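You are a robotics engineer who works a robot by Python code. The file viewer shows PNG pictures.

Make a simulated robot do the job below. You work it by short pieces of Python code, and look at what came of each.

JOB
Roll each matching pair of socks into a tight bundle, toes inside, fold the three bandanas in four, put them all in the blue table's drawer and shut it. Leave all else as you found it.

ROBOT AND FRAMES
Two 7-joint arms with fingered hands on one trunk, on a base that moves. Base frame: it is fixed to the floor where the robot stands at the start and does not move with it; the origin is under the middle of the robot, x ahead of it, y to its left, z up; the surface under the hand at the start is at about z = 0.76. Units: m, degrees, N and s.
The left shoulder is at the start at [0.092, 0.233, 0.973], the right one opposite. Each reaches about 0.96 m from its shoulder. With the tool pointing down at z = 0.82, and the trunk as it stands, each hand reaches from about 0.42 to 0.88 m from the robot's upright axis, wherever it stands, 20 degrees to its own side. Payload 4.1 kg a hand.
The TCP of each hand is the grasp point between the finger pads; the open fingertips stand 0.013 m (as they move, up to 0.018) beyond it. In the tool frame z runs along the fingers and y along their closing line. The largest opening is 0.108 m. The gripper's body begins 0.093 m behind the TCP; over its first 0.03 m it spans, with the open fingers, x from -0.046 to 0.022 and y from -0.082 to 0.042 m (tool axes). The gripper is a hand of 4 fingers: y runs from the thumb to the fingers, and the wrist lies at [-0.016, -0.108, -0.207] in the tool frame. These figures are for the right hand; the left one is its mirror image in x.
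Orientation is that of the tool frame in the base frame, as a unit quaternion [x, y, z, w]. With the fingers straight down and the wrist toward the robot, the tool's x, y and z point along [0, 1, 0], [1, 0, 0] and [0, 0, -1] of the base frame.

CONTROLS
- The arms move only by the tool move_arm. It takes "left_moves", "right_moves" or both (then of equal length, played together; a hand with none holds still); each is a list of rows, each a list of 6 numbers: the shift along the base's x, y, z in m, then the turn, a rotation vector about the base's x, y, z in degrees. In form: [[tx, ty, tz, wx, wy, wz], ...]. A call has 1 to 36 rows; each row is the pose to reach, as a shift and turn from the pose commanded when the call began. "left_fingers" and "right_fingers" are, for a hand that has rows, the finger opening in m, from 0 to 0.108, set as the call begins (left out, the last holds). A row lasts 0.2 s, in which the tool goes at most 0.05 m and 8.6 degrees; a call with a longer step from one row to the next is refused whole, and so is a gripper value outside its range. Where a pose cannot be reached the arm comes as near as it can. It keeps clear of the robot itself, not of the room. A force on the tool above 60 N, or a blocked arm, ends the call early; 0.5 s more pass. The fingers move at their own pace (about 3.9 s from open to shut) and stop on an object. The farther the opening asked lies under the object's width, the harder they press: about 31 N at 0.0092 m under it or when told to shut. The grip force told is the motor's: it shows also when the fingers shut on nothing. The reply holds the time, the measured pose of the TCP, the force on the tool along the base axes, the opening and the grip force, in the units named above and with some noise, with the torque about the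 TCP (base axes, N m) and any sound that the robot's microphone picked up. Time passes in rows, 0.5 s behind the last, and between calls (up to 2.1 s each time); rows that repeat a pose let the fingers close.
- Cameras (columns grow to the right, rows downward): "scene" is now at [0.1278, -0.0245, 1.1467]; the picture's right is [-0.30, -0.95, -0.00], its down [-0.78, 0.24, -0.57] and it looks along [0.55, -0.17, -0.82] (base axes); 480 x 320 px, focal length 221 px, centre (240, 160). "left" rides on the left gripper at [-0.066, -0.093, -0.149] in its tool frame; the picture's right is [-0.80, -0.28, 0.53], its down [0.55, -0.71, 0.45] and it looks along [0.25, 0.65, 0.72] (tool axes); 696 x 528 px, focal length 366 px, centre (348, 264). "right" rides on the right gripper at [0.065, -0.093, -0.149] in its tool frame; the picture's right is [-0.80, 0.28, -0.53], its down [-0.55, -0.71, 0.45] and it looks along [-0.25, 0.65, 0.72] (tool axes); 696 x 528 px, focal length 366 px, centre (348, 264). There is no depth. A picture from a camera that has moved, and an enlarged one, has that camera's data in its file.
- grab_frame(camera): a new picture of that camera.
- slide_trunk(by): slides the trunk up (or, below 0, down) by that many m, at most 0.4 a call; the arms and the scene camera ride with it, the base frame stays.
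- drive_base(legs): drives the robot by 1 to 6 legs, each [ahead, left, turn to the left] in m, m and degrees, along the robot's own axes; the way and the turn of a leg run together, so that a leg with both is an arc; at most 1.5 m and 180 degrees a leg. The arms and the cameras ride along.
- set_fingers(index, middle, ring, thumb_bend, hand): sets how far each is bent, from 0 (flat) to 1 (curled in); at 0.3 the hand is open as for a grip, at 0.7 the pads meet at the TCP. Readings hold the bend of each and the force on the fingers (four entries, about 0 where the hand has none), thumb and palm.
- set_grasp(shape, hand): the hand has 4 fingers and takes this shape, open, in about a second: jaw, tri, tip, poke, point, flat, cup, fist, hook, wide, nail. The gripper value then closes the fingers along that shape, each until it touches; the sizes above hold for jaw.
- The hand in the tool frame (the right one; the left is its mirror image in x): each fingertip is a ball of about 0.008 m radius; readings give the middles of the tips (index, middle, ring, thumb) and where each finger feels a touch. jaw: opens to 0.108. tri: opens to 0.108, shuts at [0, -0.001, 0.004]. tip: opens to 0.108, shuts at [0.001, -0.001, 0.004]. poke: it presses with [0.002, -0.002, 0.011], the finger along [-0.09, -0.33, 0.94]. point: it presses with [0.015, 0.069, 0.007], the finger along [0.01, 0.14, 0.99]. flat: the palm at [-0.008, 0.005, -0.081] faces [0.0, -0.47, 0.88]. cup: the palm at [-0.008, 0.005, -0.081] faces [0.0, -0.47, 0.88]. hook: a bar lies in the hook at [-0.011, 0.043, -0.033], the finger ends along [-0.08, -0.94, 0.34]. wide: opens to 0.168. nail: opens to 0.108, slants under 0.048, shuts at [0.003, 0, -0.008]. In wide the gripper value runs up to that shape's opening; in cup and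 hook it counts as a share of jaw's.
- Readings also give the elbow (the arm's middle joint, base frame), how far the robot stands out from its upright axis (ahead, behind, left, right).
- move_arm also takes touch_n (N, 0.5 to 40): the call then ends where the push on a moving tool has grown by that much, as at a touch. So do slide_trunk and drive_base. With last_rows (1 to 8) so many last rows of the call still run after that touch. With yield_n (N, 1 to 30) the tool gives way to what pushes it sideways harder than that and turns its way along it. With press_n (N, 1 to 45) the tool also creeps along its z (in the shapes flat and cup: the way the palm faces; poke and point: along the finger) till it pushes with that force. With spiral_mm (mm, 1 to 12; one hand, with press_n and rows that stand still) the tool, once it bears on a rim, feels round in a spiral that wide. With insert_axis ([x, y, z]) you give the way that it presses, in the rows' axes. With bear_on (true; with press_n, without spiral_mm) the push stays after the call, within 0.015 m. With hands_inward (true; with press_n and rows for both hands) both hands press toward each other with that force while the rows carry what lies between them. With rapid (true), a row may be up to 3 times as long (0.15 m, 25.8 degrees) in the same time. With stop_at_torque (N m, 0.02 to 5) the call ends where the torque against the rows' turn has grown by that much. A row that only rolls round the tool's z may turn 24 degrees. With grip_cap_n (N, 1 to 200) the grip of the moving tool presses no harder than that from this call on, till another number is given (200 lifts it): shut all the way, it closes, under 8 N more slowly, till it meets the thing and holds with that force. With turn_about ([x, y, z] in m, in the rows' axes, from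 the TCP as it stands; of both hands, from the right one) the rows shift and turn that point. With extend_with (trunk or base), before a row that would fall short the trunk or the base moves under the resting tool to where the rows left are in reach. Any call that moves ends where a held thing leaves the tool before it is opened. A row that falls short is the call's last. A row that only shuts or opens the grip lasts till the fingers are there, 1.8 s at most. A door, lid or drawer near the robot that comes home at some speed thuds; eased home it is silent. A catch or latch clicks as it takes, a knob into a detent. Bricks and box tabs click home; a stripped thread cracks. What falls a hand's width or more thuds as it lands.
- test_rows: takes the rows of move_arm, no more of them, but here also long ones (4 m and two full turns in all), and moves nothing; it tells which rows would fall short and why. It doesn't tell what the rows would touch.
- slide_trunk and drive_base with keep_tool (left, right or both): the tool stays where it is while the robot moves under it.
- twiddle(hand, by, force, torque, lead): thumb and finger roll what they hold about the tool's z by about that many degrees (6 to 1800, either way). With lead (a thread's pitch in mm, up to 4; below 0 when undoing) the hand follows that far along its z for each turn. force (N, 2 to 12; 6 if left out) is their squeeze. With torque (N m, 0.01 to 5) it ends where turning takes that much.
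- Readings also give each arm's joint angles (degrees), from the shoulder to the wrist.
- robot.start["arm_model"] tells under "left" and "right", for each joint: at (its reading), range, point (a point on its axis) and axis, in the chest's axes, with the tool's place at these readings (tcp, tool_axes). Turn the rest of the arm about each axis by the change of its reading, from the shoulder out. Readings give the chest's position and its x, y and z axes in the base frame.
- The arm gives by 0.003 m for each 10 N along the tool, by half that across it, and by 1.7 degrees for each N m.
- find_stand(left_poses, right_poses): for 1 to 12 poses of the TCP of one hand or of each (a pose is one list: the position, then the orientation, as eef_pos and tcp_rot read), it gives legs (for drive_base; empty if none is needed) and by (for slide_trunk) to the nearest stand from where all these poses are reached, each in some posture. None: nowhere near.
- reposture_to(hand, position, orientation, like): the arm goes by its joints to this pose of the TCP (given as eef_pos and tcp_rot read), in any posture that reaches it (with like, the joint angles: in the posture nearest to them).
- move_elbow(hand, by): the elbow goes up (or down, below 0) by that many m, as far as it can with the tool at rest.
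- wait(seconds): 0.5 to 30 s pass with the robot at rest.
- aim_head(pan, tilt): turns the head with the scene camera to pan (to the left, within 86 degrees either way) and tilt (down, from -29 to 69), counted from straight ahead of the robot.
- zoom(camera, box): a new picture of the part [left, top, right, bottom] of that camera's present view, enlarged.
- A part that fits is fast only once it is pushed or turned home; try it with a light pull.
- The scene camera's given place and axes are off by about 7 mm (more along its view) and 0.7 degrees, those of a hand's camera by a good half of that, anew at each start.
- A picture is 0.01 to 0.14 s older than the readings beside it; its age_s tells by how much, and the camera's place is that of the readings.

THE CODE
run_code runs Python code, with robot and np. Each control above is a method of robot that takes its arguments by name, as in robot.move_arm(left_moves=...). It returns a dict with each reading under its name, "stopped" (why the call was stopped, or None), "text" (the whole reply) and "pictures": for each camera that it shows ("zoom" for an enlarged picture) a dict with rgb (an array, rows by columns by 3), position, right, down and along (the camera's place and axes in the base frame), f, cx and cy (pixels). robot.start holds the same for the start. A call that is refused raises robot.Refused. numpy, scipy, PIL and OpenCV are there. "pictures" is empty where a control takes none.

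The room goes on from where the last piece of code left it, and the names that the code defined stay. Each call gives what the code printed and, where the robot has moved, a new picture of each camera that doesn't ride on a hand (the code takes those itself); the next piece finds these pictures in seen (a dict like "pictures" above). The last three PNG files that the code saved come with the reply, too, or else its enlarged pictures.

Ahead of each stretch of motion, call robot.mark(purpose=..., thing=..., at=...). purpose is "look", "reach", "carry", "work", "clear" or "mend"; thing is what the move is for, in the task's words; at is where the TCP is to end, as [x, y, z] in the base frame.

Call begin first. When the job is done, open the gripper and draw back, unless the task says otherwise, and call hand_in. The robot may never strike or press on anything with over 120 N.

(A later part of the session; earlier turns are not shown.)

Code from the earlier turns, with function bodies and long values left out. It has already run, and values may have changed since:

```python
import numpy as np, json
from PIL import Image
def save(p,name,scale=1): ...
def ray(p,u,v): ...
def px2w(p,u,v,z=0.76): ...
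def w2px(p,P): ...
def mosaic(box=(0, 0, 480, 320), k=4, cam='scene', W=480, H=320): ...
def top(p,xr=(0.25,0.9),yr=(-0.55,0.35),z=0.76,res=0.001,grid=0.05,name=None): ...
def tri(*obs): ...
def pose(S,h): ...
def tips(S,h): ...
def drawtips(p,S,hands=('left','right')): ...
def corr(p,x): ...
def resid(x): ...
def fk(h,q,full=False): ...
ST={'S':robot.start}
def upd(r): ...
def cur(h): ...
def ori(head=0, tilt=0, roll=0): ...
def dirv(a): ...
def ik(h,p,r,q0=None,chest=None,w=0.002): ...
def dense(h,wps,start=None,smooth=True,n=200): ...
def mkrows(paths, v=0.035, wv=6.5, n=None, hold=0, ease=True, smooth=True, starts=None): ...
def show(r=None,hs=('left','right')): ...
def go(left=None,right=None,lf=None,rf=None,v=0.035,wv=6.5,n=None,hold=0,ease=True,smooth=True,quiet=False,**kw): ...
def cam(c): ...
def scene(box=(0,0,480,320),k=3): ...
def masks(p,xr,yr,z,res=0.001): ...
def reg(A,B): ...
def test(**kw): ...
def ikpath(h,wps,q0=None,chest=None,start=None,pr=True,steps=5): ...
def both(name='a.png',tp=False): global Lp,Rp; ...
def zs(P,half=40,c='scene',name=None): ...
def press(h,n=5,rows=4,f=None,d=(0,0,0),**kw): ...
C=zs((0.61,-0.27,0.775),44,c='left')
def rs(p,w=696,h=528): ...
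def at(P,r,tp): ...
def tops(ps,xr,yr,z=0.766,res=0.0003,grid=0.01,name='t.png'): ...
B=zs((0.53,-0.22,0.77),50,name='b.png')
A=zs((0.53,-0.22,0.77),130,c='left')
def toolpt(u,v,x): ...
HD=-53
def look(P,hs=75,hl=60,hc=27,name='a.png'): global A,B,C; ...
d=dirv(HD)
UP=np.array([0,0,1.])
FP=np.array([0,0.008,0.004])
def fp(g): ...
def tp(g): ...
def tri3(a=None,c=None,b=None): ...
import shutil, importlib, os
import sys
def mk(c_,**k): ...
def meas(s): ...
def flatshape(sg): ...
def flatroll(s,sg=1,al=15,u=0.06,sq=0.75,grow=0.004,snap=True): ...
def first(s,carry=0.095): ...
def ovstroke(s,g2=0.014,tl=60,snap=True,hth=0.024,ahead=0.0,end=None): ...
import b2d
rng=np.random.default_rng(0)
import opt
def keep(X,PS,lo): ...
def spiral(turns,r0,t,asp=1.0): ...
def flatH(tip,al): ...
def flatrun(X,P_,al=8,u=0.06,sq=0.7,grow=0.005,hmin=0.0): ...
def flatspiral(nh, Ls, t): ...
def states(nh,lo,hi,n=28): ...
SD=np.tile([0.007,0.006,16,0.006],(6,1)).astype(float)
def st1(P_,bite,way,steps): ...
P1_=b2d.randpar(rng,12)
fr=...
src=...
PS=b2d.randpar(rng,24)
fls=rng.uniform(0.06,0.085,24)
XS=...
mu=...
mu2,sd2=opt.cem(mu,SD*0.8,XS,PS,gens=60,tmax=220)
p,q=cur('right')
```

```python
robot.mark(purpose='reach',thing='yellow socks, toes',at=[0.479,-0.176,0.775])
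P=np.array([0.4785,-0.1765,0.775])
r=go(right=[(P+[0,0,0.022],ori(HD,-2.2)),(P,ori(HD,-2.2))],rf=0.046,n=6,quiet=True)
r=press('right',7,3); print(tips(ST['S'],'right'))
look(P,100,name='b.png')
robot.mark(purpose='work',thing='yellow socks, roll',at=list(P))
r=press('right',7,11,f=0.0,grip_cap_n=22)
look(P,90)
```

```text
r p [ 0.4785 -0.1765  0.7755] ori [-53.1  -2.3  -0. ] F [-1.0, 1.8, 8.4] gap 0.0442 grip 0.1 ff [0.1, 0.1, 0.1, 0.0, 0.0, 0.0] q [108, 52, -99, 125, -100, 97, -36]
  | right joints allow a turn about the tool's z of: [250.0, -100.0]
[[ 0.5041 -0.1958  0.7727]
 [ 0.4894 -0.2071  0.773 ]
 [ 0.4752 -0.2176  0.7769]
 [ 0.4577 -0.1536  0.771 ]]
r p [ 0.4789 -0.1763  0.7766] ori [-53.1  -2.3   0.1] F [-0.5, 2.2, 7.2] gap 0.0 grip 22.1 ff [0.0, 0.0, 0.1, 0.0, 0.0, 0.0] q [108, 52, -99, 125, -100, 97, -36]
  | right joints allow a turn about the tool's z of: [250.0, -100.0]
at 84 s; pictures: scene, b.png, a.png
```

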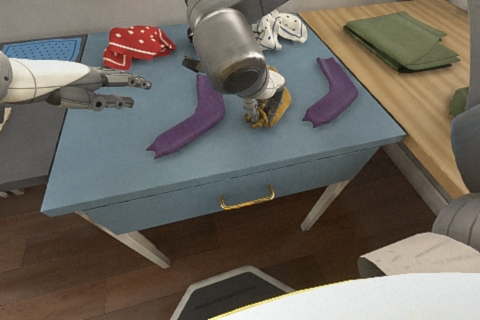

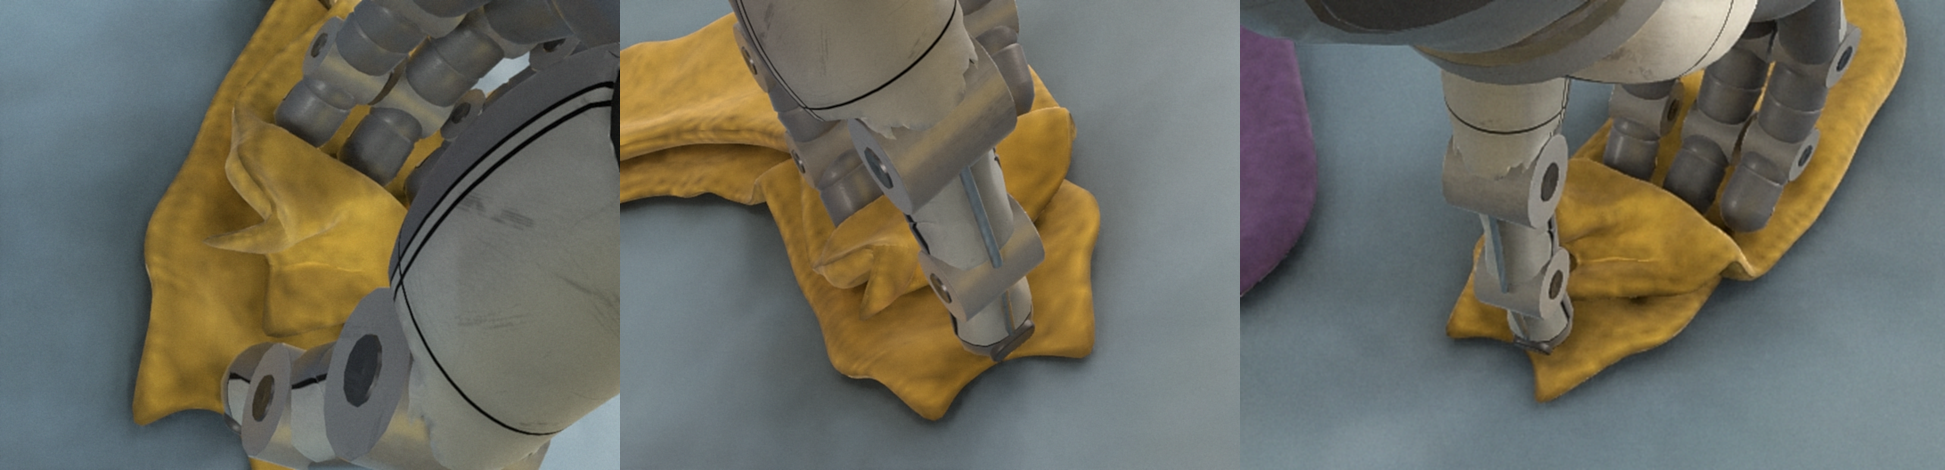

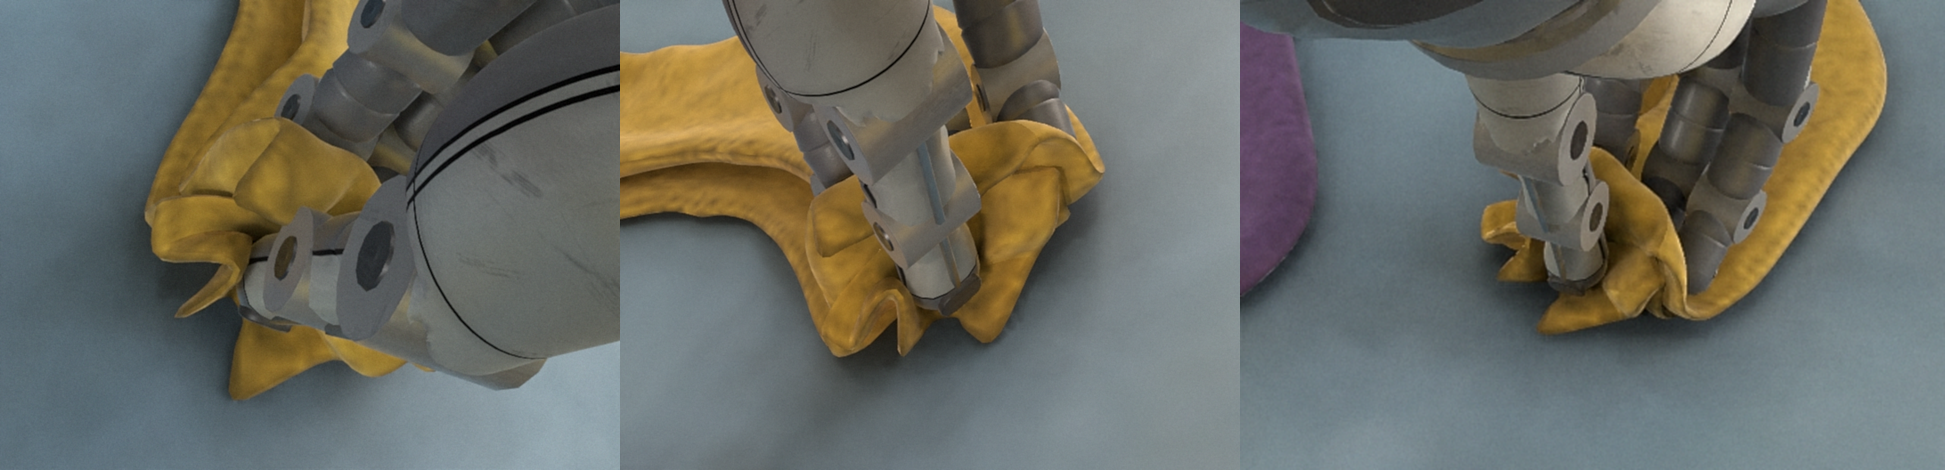

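```python
F0=np.array([0.4837,-0.1827,0.7725])
r=go(right=[at(F0+UP*0.012+d*0.003,ori(HD,16),FP),at(F0+UP*0.02+d*0.014,ori(HD,36),FP),at(F0+UP*0.010+d*0.03,ori(HD,54),FP)],wv=7.5)
look(cur('right')[0],100); print(tips(ST['S'],'right'))
```

```text
r p [ 0.5001 -0.2056  0.7889] ori [-53.5  54.2  -0.6] F [-1.5, 3.9, 0.4] gap 0.0 grip 22.5 ff [0.0, 0.0, 0.0, 0.1, 0.0, 0.0] q [87, 76, -90, 101, -62, 76, -91]
  | right joints allow a turn about the tool's z of: [120.0, -70.0]
[[ 0.5066 -0.2014  0.7801]
 [ 0.4923 -0.2125  0.7802]
 [ 0.4791 -0.2223  0.788 ]
 [ 0.4959 -0.1985  0.7931]]
at 87 s; pictures: scene, a.png
```

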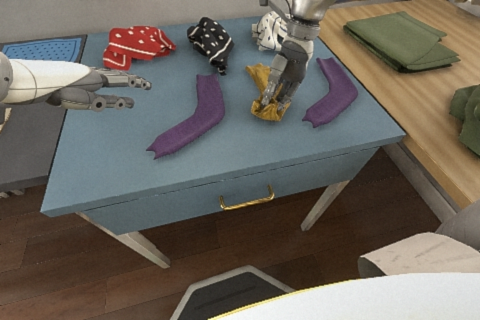

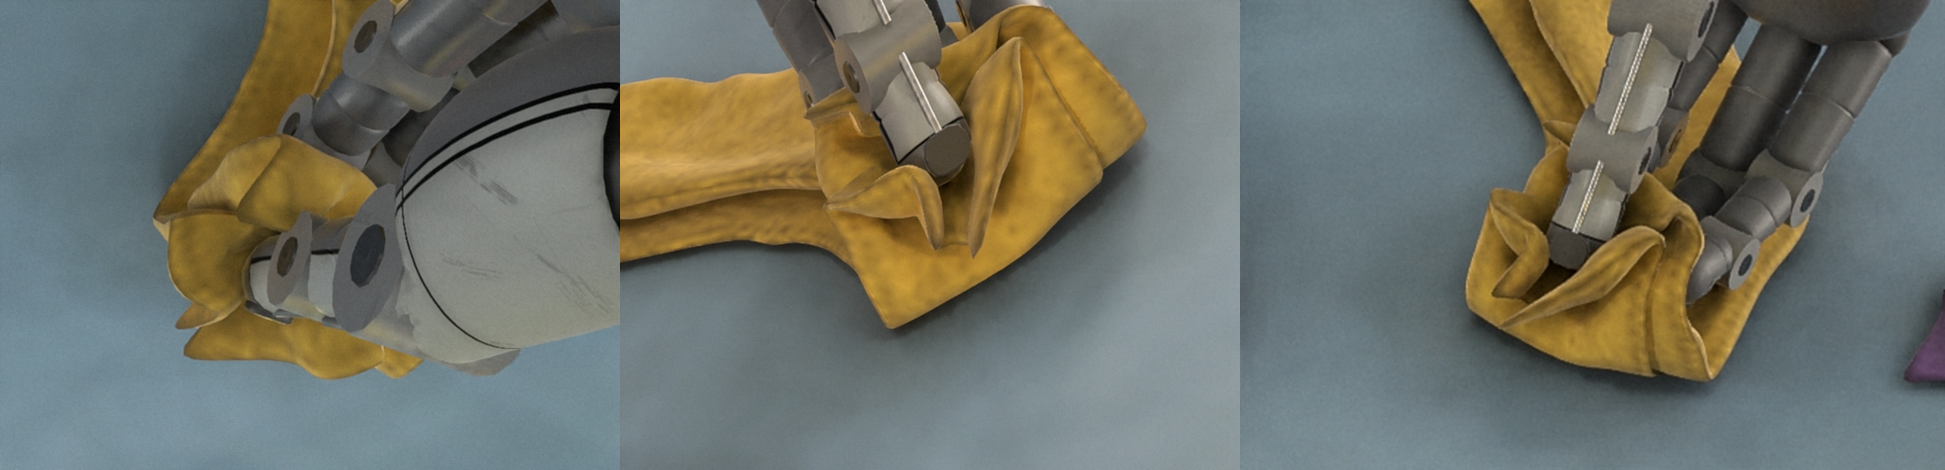

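```python
print('rear L',tri3(None,(890,327),(1468,305)),'rear R',tri3(None,(1143,128),(1712,378)))
T0=tips(ST['S'],'right')[3]
def th(P,hd,tl,g): return at(P,ori(hd,tl),tp(g))
r=go(right=[th(T0+d*0.008+UP*0.002,HD,44,0.012),th(T0+d*0.014-UP*0.003,HD,26,0.024),th(T0+d*0.018-UP*0.009,HD,8,0.036)],rf=0.036,n=8,ease=False)
look(T0,100,name='b.png'); print(tips(ST['S'],'right'))
r=go(right=[th(T0+d*0.018+UP*0.015,HD,4,0.04),th(T0+d*0.0+UP*0.04,HD,0,0.04)],rf=0.045,n=5)
look(T0-UP*0.02,110)
```

```text
rear L (array([ 0.5075, -0.1739,  0.7639]), [0.0009, 0.0009]) rear R (array([ 0.4625, -0.2293,  0.7635]), [0.0006, 0.0006])
r p [ 0.5232 -0.2331  0.7839] ori [-52.8   7.9   0.3] F [-1.2, 2.8, 0.8] gap 0.0379 grip 0.1 ff [0.1, 0.0, 0.0, 0.1, 0.1, 0.0] q [103, 67, -97, 117, -100, 88, -57]
  | right joints allow a turn about the tool's z of: [270.0, -80.0]
[[ 0.5462 -0.248   0.7757]
 [ 0.5325 -0.2626  0.774 ]
 [ 0.5168 -0.2703  0.7804]
 [ 0.5056 -0.2127  0.7848]]
r p [ 0.5117 -0.2212  0.8355] ori [-52.9   0.1  -0.3] F [-1.0, 2.3, -0.4] gap 0.0428 grip 0.0 ff [0.0, 0.0, 0.0, 0.0, 0.1, 0.1] q [110, 64, -96, 120, -98, 97, -53]
  | right joints allow a turn about the tool's z of: [260.0, -90.0]
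at 92 s; pictures: scene, b.png, a.png
```

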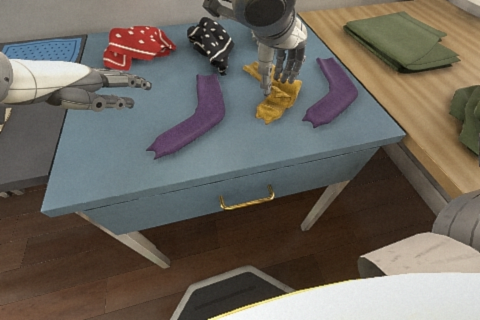

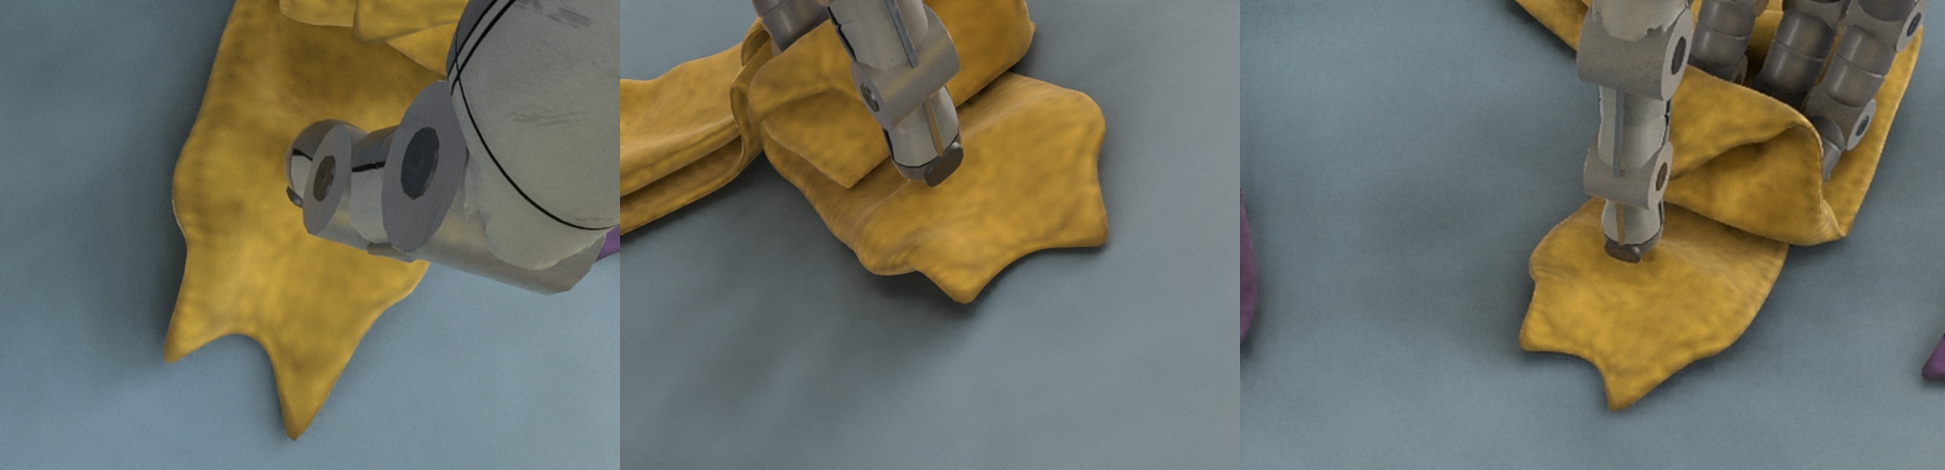

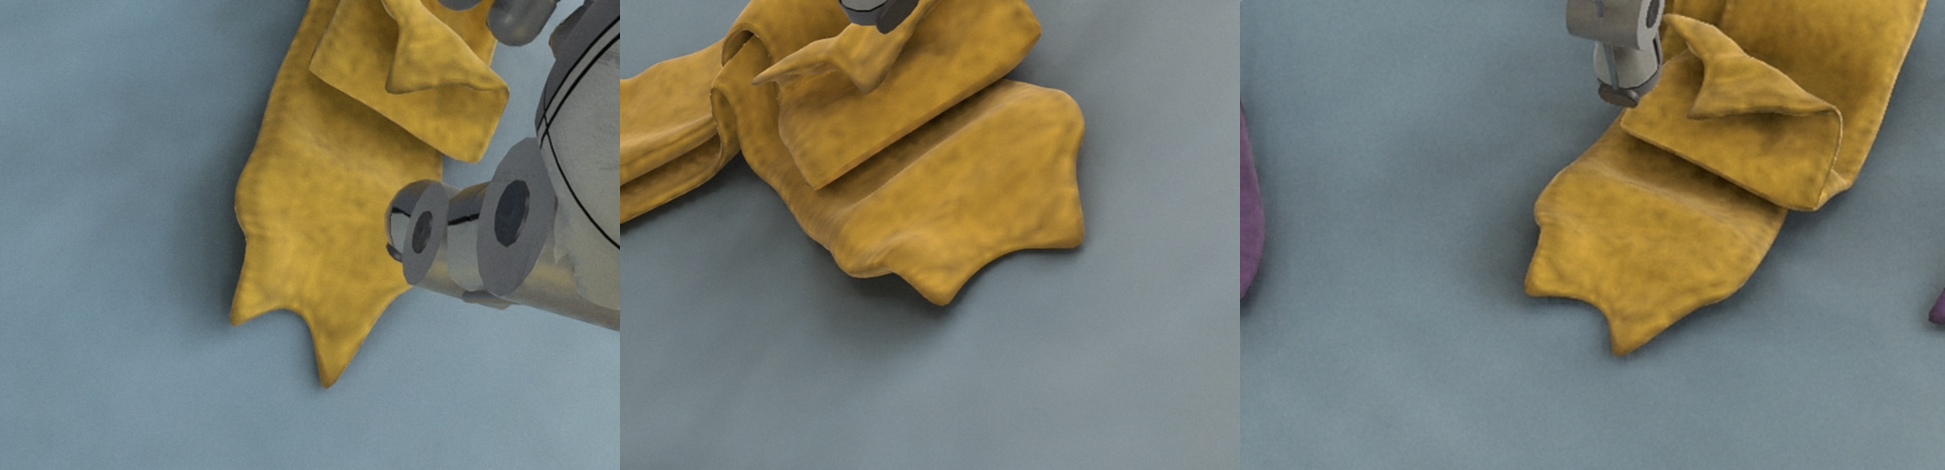

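```python
Pc=np.array([0.56,-0.245,0.77])
A=zs(Pc,190,c='right'); C=zs(Pc,75,c='left'); B=zs(Pc,42)
Image.fromarray(np.vstack([np.hstack([rs(A,930,705),rs(C,930,705)])])).save('a.png'); save(B,'b.png',2)
tops([A,C,B],(0.44,0.74),(-0.35,-0.13),z=0.766,res=0.00036,grid=0.02)
```

```text
at 92 s; pictures: a.png, b.png, t.png
```

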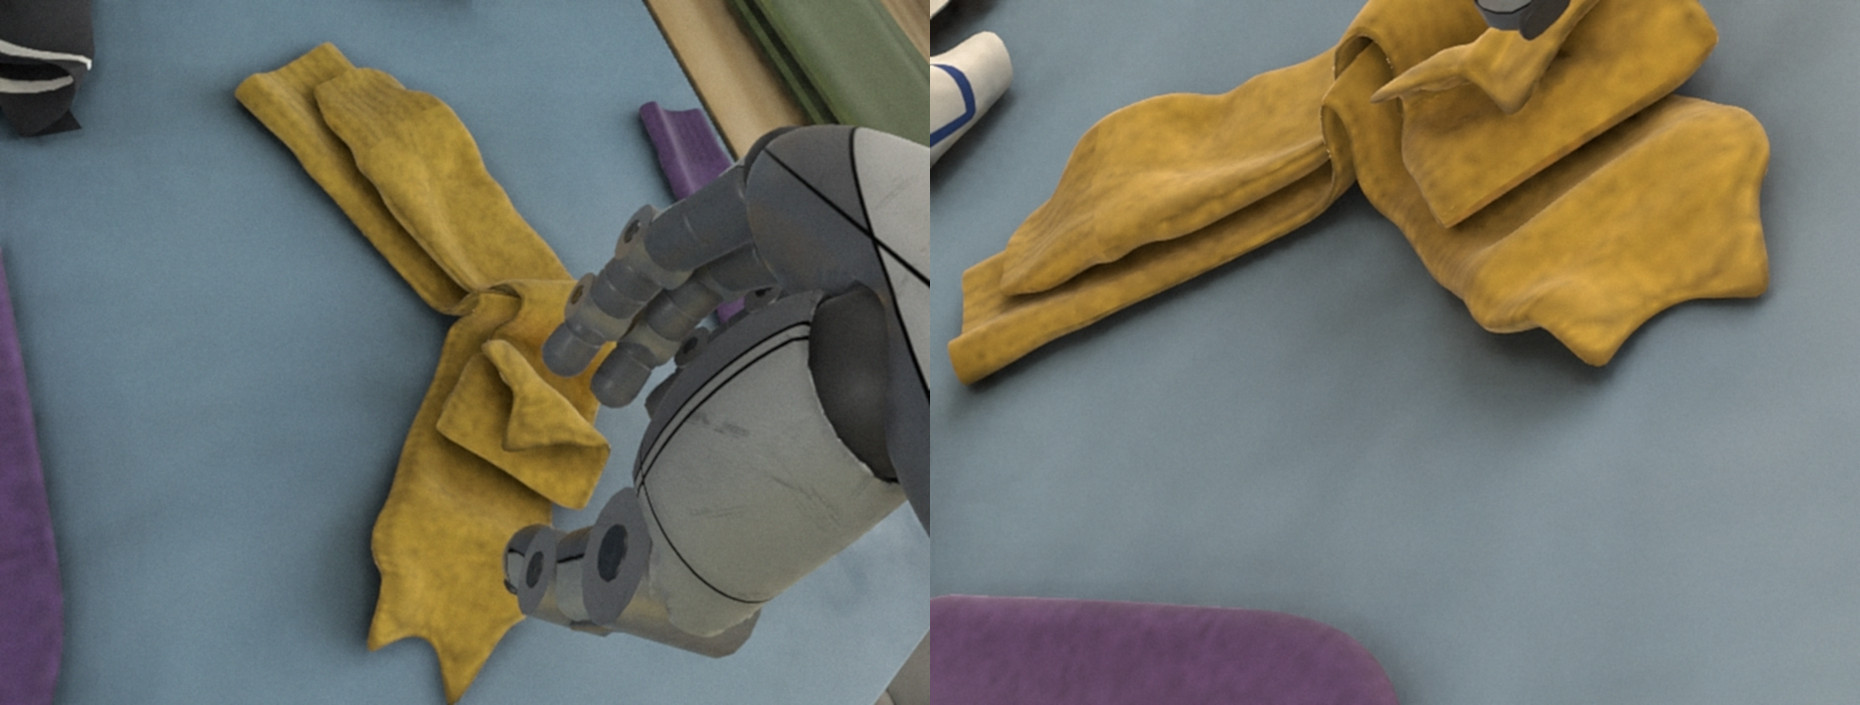

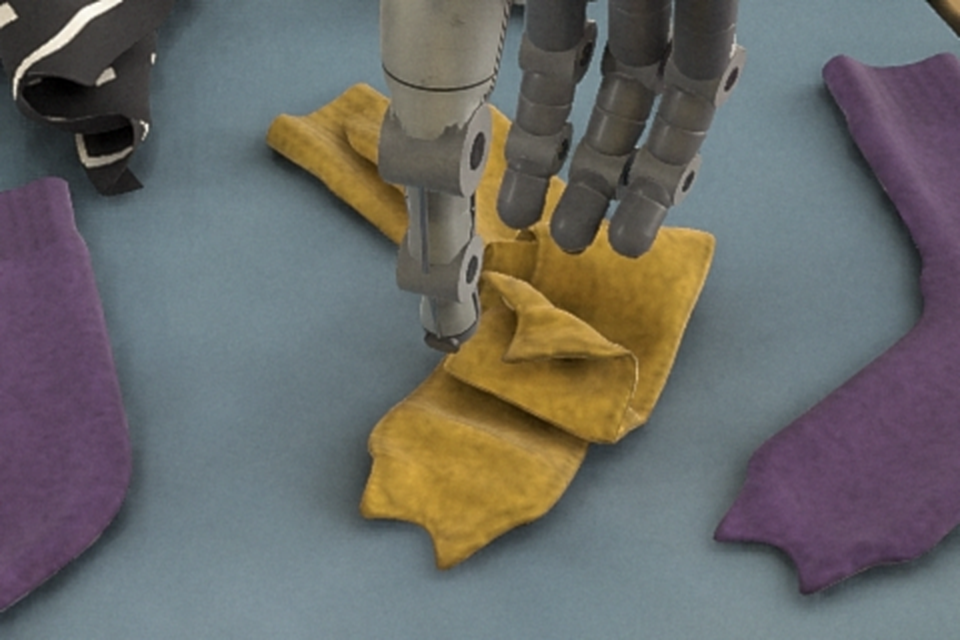

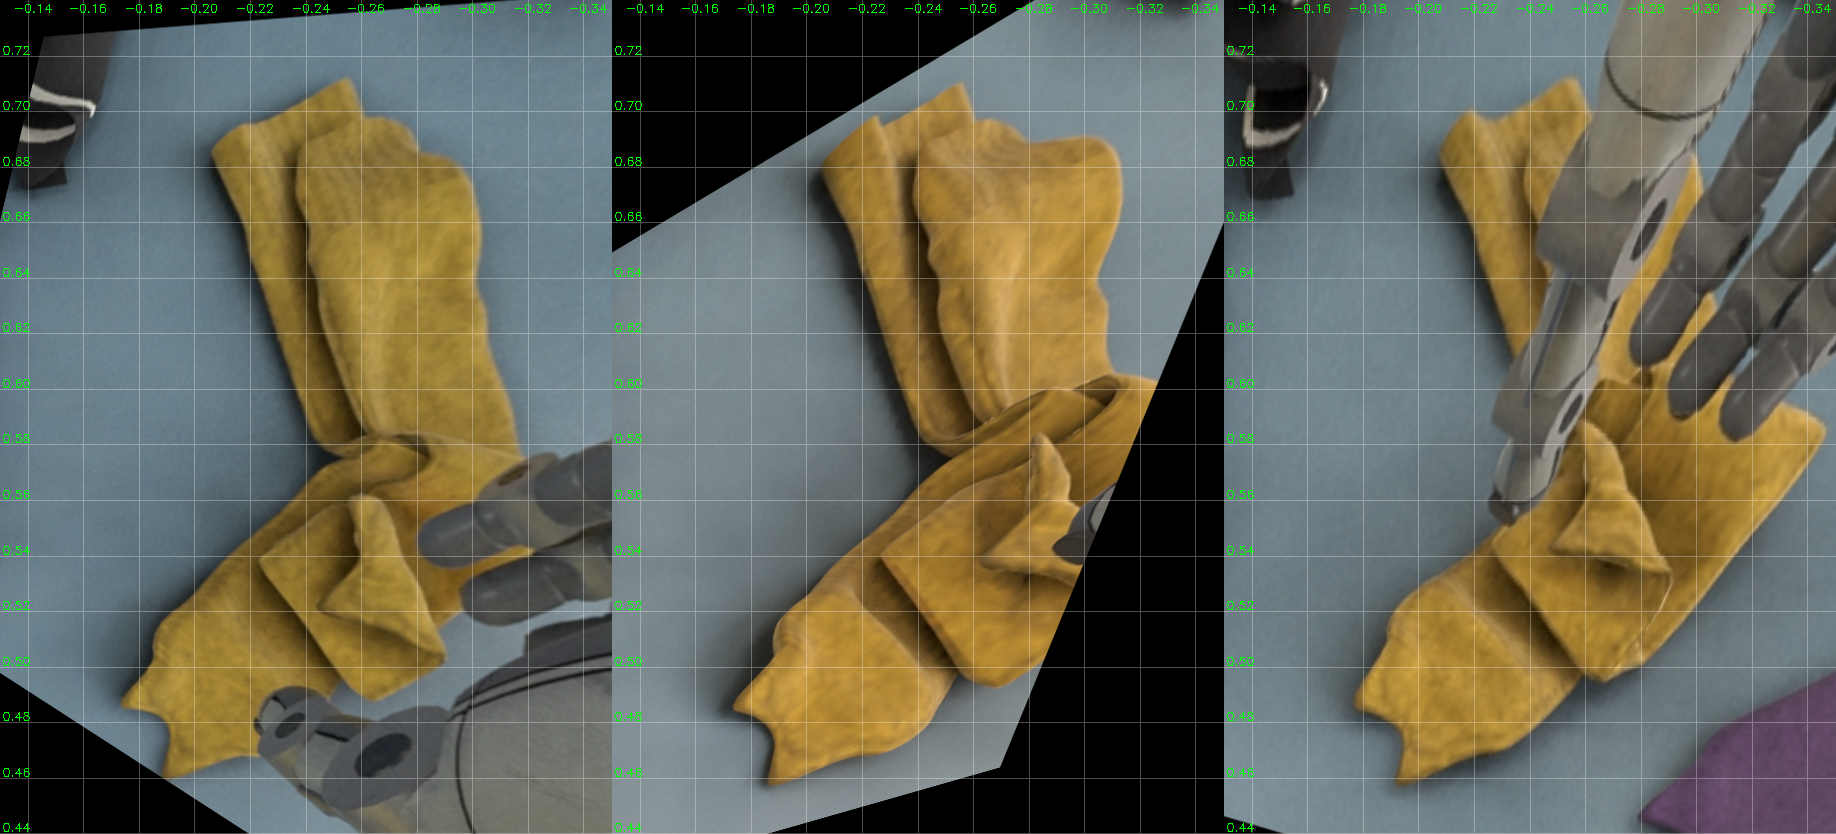

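```python
robot.mark(purpose='mend',thing='yellow socks, toes',at=[0.492,-0.209,0.775])
P=np.array([0.4925,-0.2085,0.7745])
r=go(right=[(P+[0,0,0.03],ori(HD,-1.5)),(P,ori(HD,-1.5))],rf=0.02,n=7,quiet=True)
r=press('right',7,3); print(tips(ST['S'],'right'))
look(P,100,name='b.png')
r=press('right',7,7,f=0.0,grip_cap_n=15)
look(P,90)
```

```text
r p [ 0.4927 -0.2084  0.7744] ori [-53.   -1.6   0.2] F [0.4, 3.4, 6.8] gap 0.0209 grip 0.1 ff [0.0, 0.1, 0.0, 0.1, 1.0, 0.0] q [106, 58, -99, 124, -104, 96, -42]
  | right joints allow a turn about the tool's z of: [250.0, -90.0]
[[ 0.5105 -0.2168  0.7705]
 [ 0.495  -0.2289  0.771 ]
 [ 0.4825 -0.2384  0.7754]
 [ 0.4808 -0.1939  0.7707]]
r p [ 0.4927 -0.2082  0.7752] ori [-53.   -1.6   0.2] F [1.2, 2.4, 7.0] gap 0.0 grip 15.2 ff [0.0, 0.0, 0.0, 0.1, 0.0, 0.1] q [106, 58, -99, 124, -104, 96, -42]
  | right joints allow a turn about the tool's z of: [250.0, -90.0]
at 99 s; pictures: scene, b.png, a.png
```

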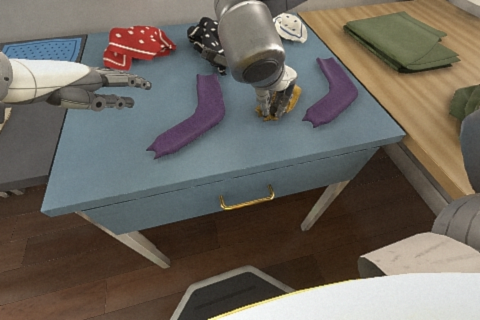

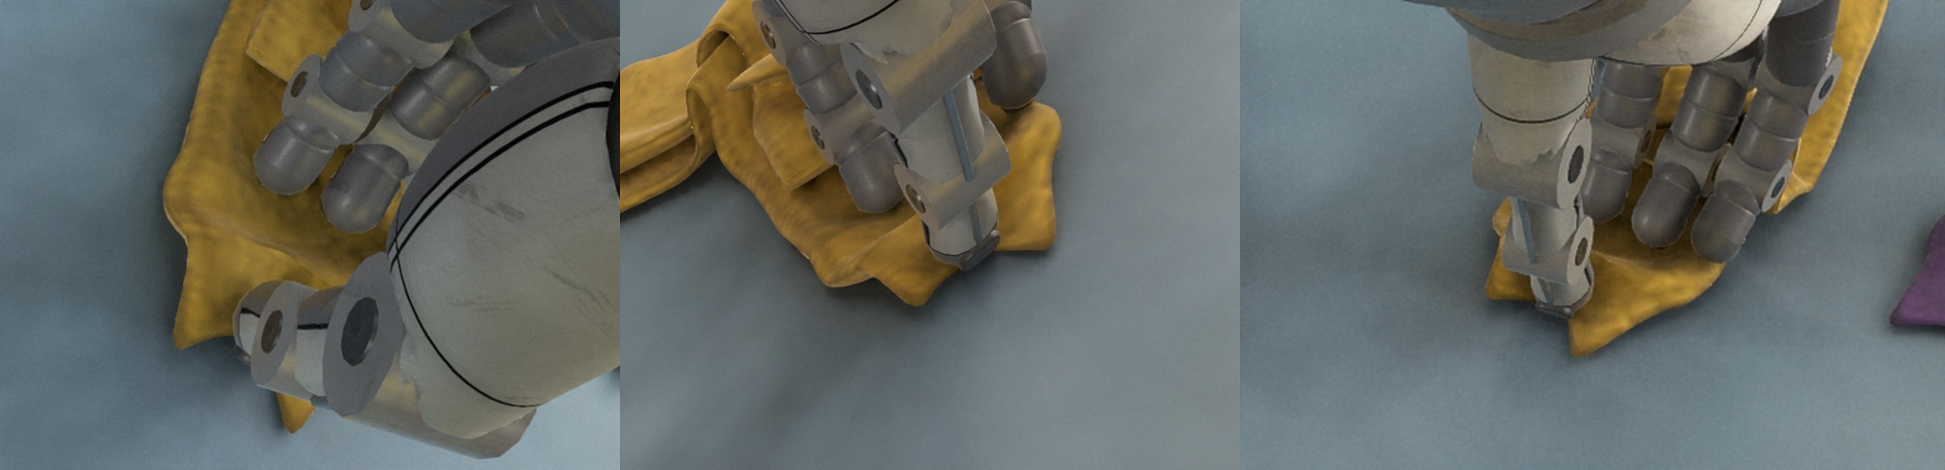

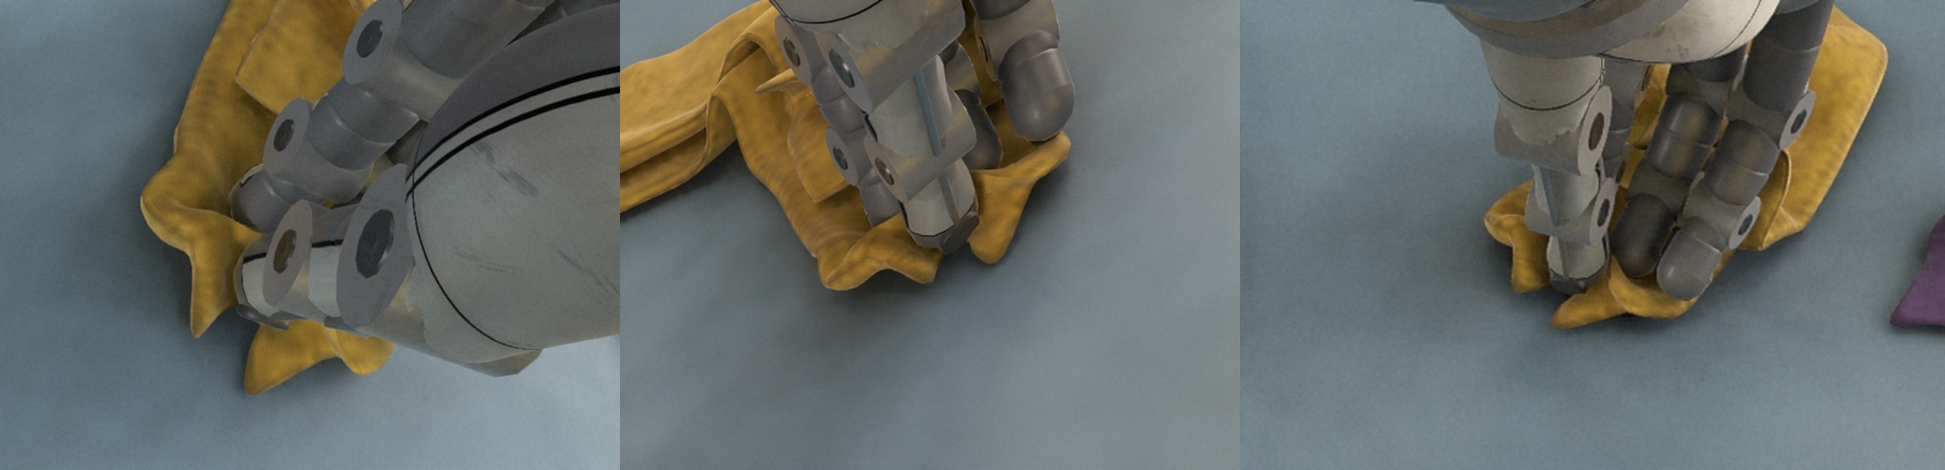

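```python
robot.mark(purpose='mend',thing='yellow socks',at=[0.428,-0.163,0.782])
r=go(right=[(P+[-0.008,0.008,0.006],ori(HD,-1.5)),((0.428,-0.163,0.782),ori(-46,0))],v=0.014)
def whole(Pc,xr,yr,ha=190,hc=90,hb=45,z=0.766):
    global A,B,C
    A=zs(Pc,ha,c='right'); C=zs(Pc,hc,c='left'); B=zs(Pc,hb)
    Image.fromarray(np.hstack([rs(A,620,470),rs(C,620,470),rs(B,705,470)])).save('a.png')
    tops([A,C,B],xr,yr,z=z,res=(yr[1]-yr[0])/640,grid=0.02)
whole(np.array([0.53,-0.225,0.77]),(0.40,0.74),(-0.36,-0.10))
```

```text
r p [ 0.4287 -0.1632  0.7799] ori [-46.2  -0.1  -0. ] F [-0.5, 1.7, 0.8] gap 0.0 grip 15.2 ff [0.1, 0.0, 0.0, 0.1, 0.0, 0.1] q [107, 52, -95, 133, -99, 98, -33]
  | right joints allow a turn about the tool's z of: [250.0, -90.0]
at 101 s; pictures: scene, a.png, t.png
```

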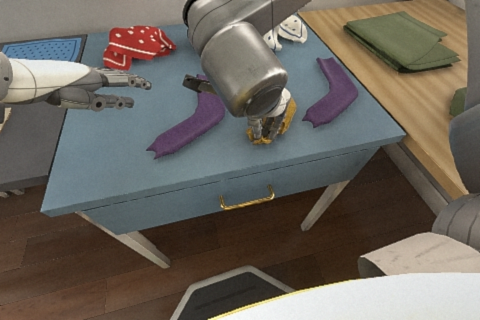

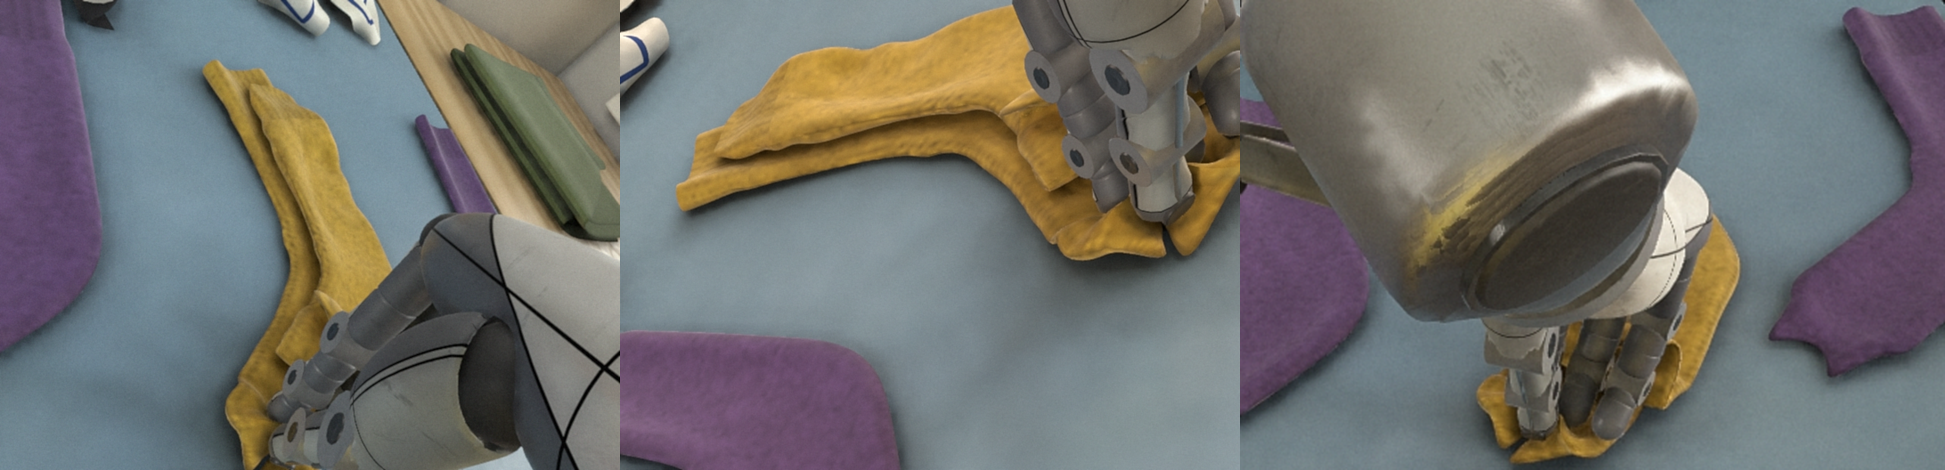

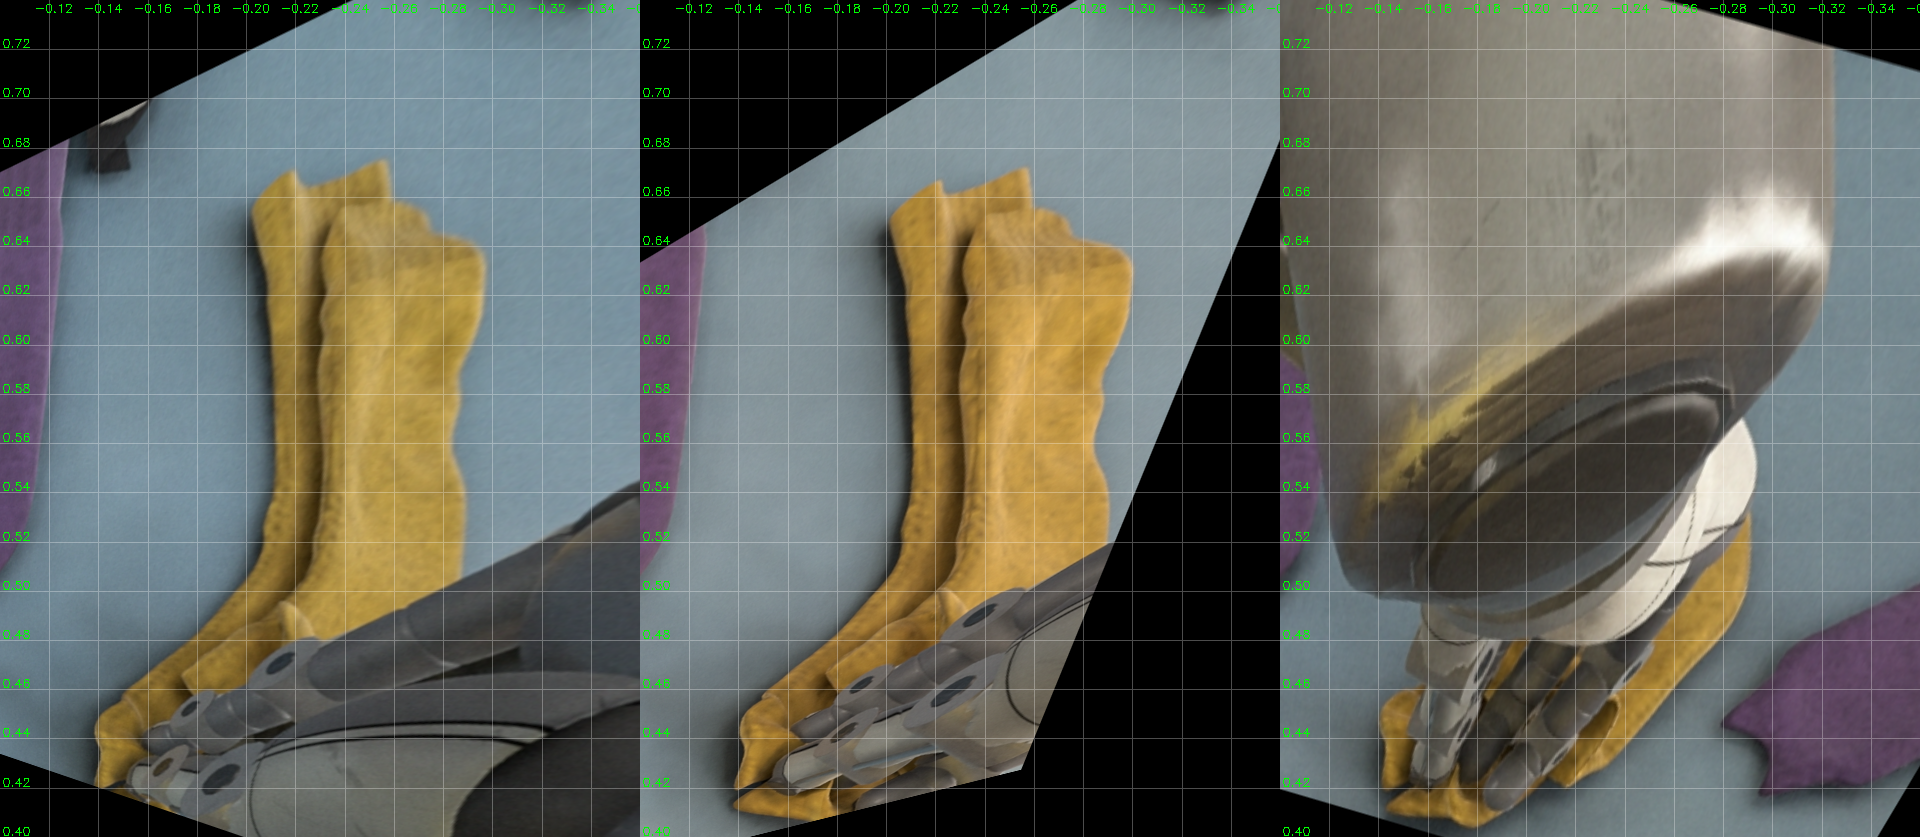

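```python
HD=-43; d=dirv(HD); O=np.array([0.446,-0.196,0.760])
def sh_(s_,h_,lat=0): return O+d*s_+UP*h_+dirv(HD+90)*lat
MT=np.array([0.0125,0.1073,-0.0142])  # left middle tip in flat shape
robot.mark(purpose='work',thing='yellow socks, roll',at=list(sh_(0.048,0.03)))
rw=[at(sh_(-0.022,0.042,0.003),ori(HD,12),FP),at(sh_(0.005,0.058,0.003),ori(HD,28),FP),at(sh_(0.036,0.045,0.003),ori(HD,44),FP),at(sh_(0.052,0.023,0.003),ori(HD,52),FP)]
pl=cur('left')[0]; lt=at(sh_(-0.04,0.06),ori(HD,-3),MT)
lw=[(pl+(lt[0]-pl)*u+UP*0.02*np.sin(np.pi*u),ori(-40-3*u,-3*u)) for u in(0.1,0.35,0.7,1.0)]
t=test(left=lw+[at(sh_(0.012,0.016),ori(HD,-3),MT)],right=rw+rw[-1:])
if 'every row' in t['text']:
    r=go(left=lw,right=rw,v=0.03)
    look(sh_(0.025,0.015),110,100)
```

```text
every row is in reach
left fingertips at the last pose, as now bent (base frame): [[0.436, -0.219, 0.788], [0.459, -0.209, 0.782], [0.468, -0.185, 0.787], [0.397, -0.186, 0.788]]
right fingertips at the last pose, as now bent (base frame): [[0.489, -0.222, 0.785], [0.476, -0.235, 0.785], [0.466, -0.248, 0.792], [0.479, -0.222, 0.794]]
l p [ 0.3308 -0.1048  0.8002] ori [-42.9  -2.5   0. ] F [0.1, 1.4, 0.2] gap 0.1037 grip 0.1 ff [0.0, 0.0, 0.0, 0.0, 0.0, 0.0] q [91, 23, -62, 133, -120, 92, -97]
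r p [ 0.4848 -0.2288  0.7913] ori [-42.4  52.1   0.4] F [-1.0, 4.6, -1.0] gap 0.0 grip 14.9 ff [0.1, 0.0, 0.0, 0.1, 0.0, 0.1] q [86, 77, -89, 102, -64, 79, -101]
  | left joints allow a turn about the tool's z of: [50.0, -300.0] | right joints allow a turn about the tool's z of: [110.0, -60.0]
at 105 s; pictures: scene, a.png
```

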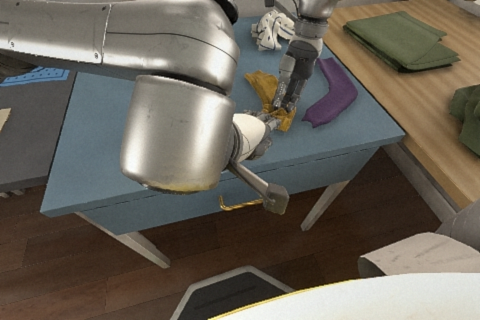

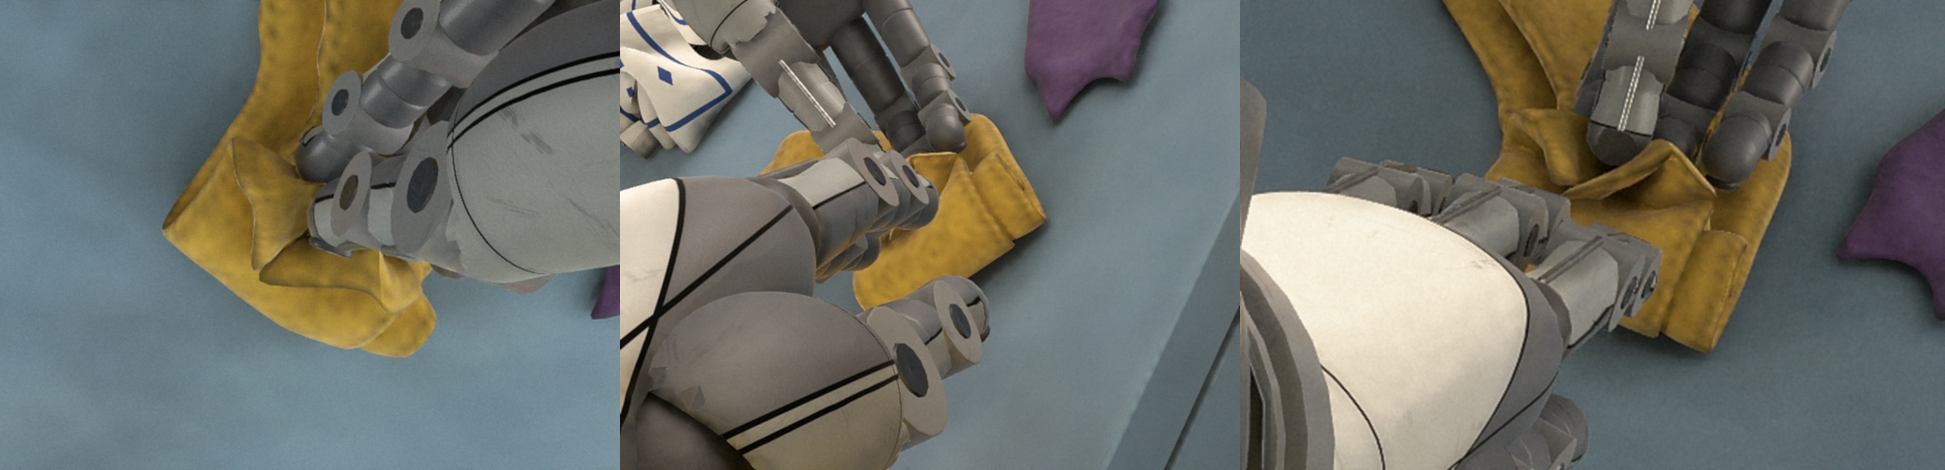

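```python
def loc(X): X=np.array(X)-O; return np.round([X@d,X[2],X@dirv(HD+90)],4)
for n_,X in (('L',tri3((165,230),(862,308),None)),('R',tri3(None,(1012,243),(1663,335))),('Rtop',tri3(None,(1046,220),(1708,350))),('horn',tri3((262,280),None,(1567,195)))): print(n_,X,loc(X[0]))
print(loc(tips(ST['S'],'right')[3]))
robot.mark(purpose='work',thing='yellow socks, roll',at=list(at(sh_(0.014,0.018),ori(HD,-1),MT)[0]))
r=go(left=[at(sh_(-0.005,0.048),ori(HD,-1),MT),at(sh_(0.012,0.034),ori(HD,-1),MT),at(sh_(0.014,0.0185),ori(HD,-1),MT)],v=0.018)
print([loc(t) for t in tips(ST['S'],'left')])
look(sh_(0.025,0.015),110,100)
```

```text
L (array([ 0.4743, -0.1774,  0.779 ]), [0.0, 0.0]) [0.008  0.019  0.0329]
R (array([ 0.4404, -0.2243,  0.7575]), [0.0019, 0.0019]) [ 0.0152 -0.0025 -0.0245]
Rtop (array([ 0.4364, -0.2383,  0.7513]), [0.0007, 0.0007]) [ 0.0218 -0.0087 -0.0375]
horn (array([ 0.4642, -0.202 ,  0.7925]), [0.0012, 0.0012]) [0.0174 0.0325 0.008 ]
[0.0447 0.0328 0.0036]
l p [ 0.3693 -0.1417  0.7624] ori [-42.9  -1.2  -0.1] F [-0.6, 1.7, 1.5] gap 0.1037 grip 0.2 ff [0.1, 0.1, 0.0, 0.1, 0.0, 0.1] q [88, 20, -66, 123, -125, 87, -104]
  | left joints allow a turn about the tool's z of: [50.0, -300.0]
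[array([ 0.0105,  0.0318, -0.0244]), array([ 0.0214,  0.0258, -0.001 ]), array([0.0112, 0.031 , 0.0223]), array([-0.0395,  0.0333, -0.0262])]
at 107 s; pictures: scene, a.png
```

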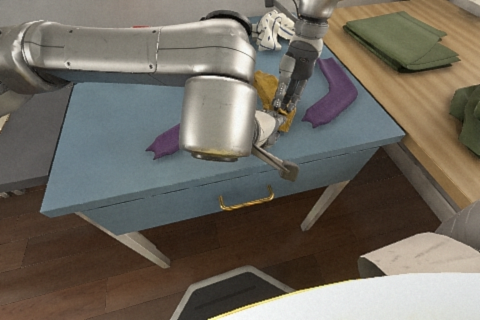

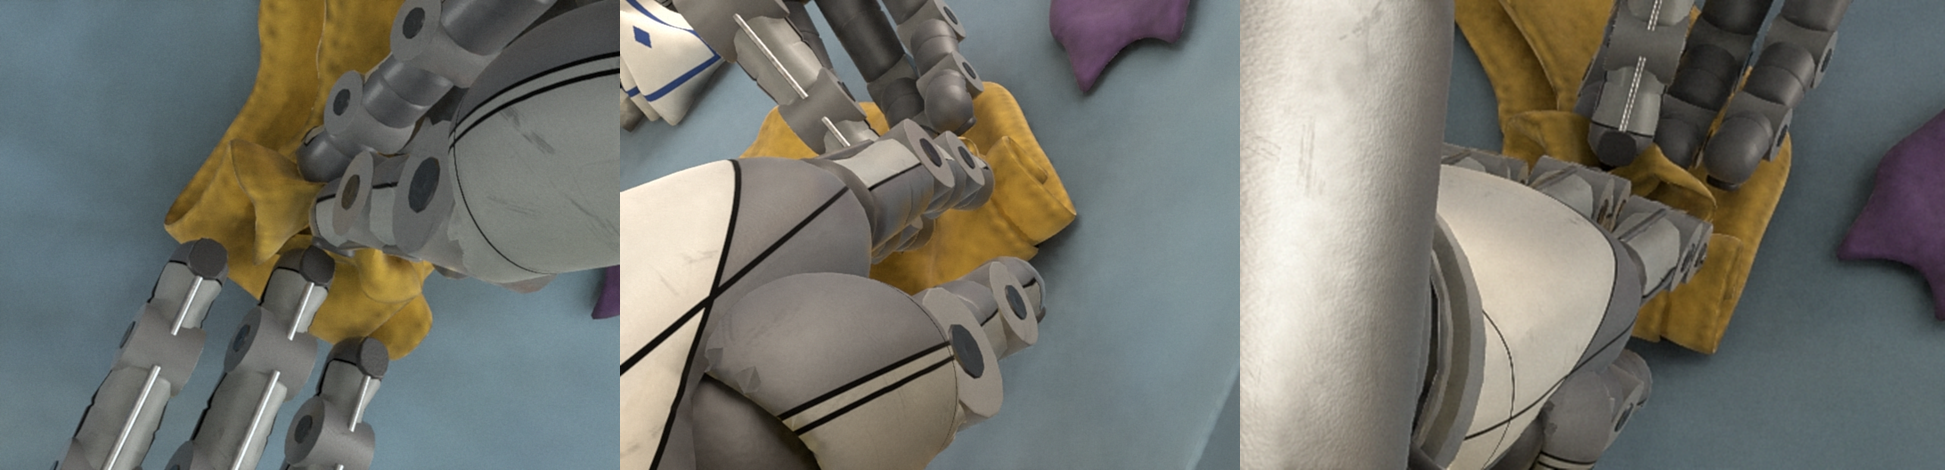

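```python
print(ST['S']['left_fingertips'],ST['S']['left_bend'])
MT=np.array(ST['S']['left_fingertips'][1])
r=go(left=[at(sh_(0.017,0.0155),ori(HD,-1),MT)],n=3)
def fg(P,hd,tl,g): return at(P,ori(hd,tl),fp(g))
robot.mark(purpose='clear',thing='yellow socks',at=list(sh_(0.07,0.07)))
r=go(right=[fg(sh_(0.062,0.024),HD,48,0.012),fg(sh_(0.078,0.03),HD,38,0.028),fg(sh_(0.09,0.055),HD,25,0.04)],rf=0.04,n=8,ease=False)
look(sh_(0.035,0.015),110,100)
```

```text
[[-0.0121, 0.1042, -0.0272], [0.0113, 0.115, -0.0211], [0.0346, 0.105, -0.0265], [-0.0138, 0.0542, -0.0297]] [0.0, 0.0, 0.0, 0.7]
l p [ 0.3672 -0.1383  0.7524] ori [-42.9  -1.5  -0. ] F [-1.4, 1.3, 3.0] gap 0.1037 grip 0.1 ff [0.1, 0.0, 0.1, 0.0, 0.1, 0.2] q [87, 21, -67, 124, -126, 86, -103]
  | left joints allow a turn about the tool's z of: [50.0, -300.0]
r p [ 0.4946 -0.2411  0.8309] ori [-43.1  25.2   0.3] F [-1.4, 3.5, 0.0] gap 0.0391 grip 0.1 ff [0.0, 0.0, 0.1, 0.0, 0.0, 0.0] q [100, 78, -89, 114, -84, 84, -82]
  | right joints allow a turn about the tool's z of: [290.0, -70.0]
at 110 s; pictures: scene, a.png
```

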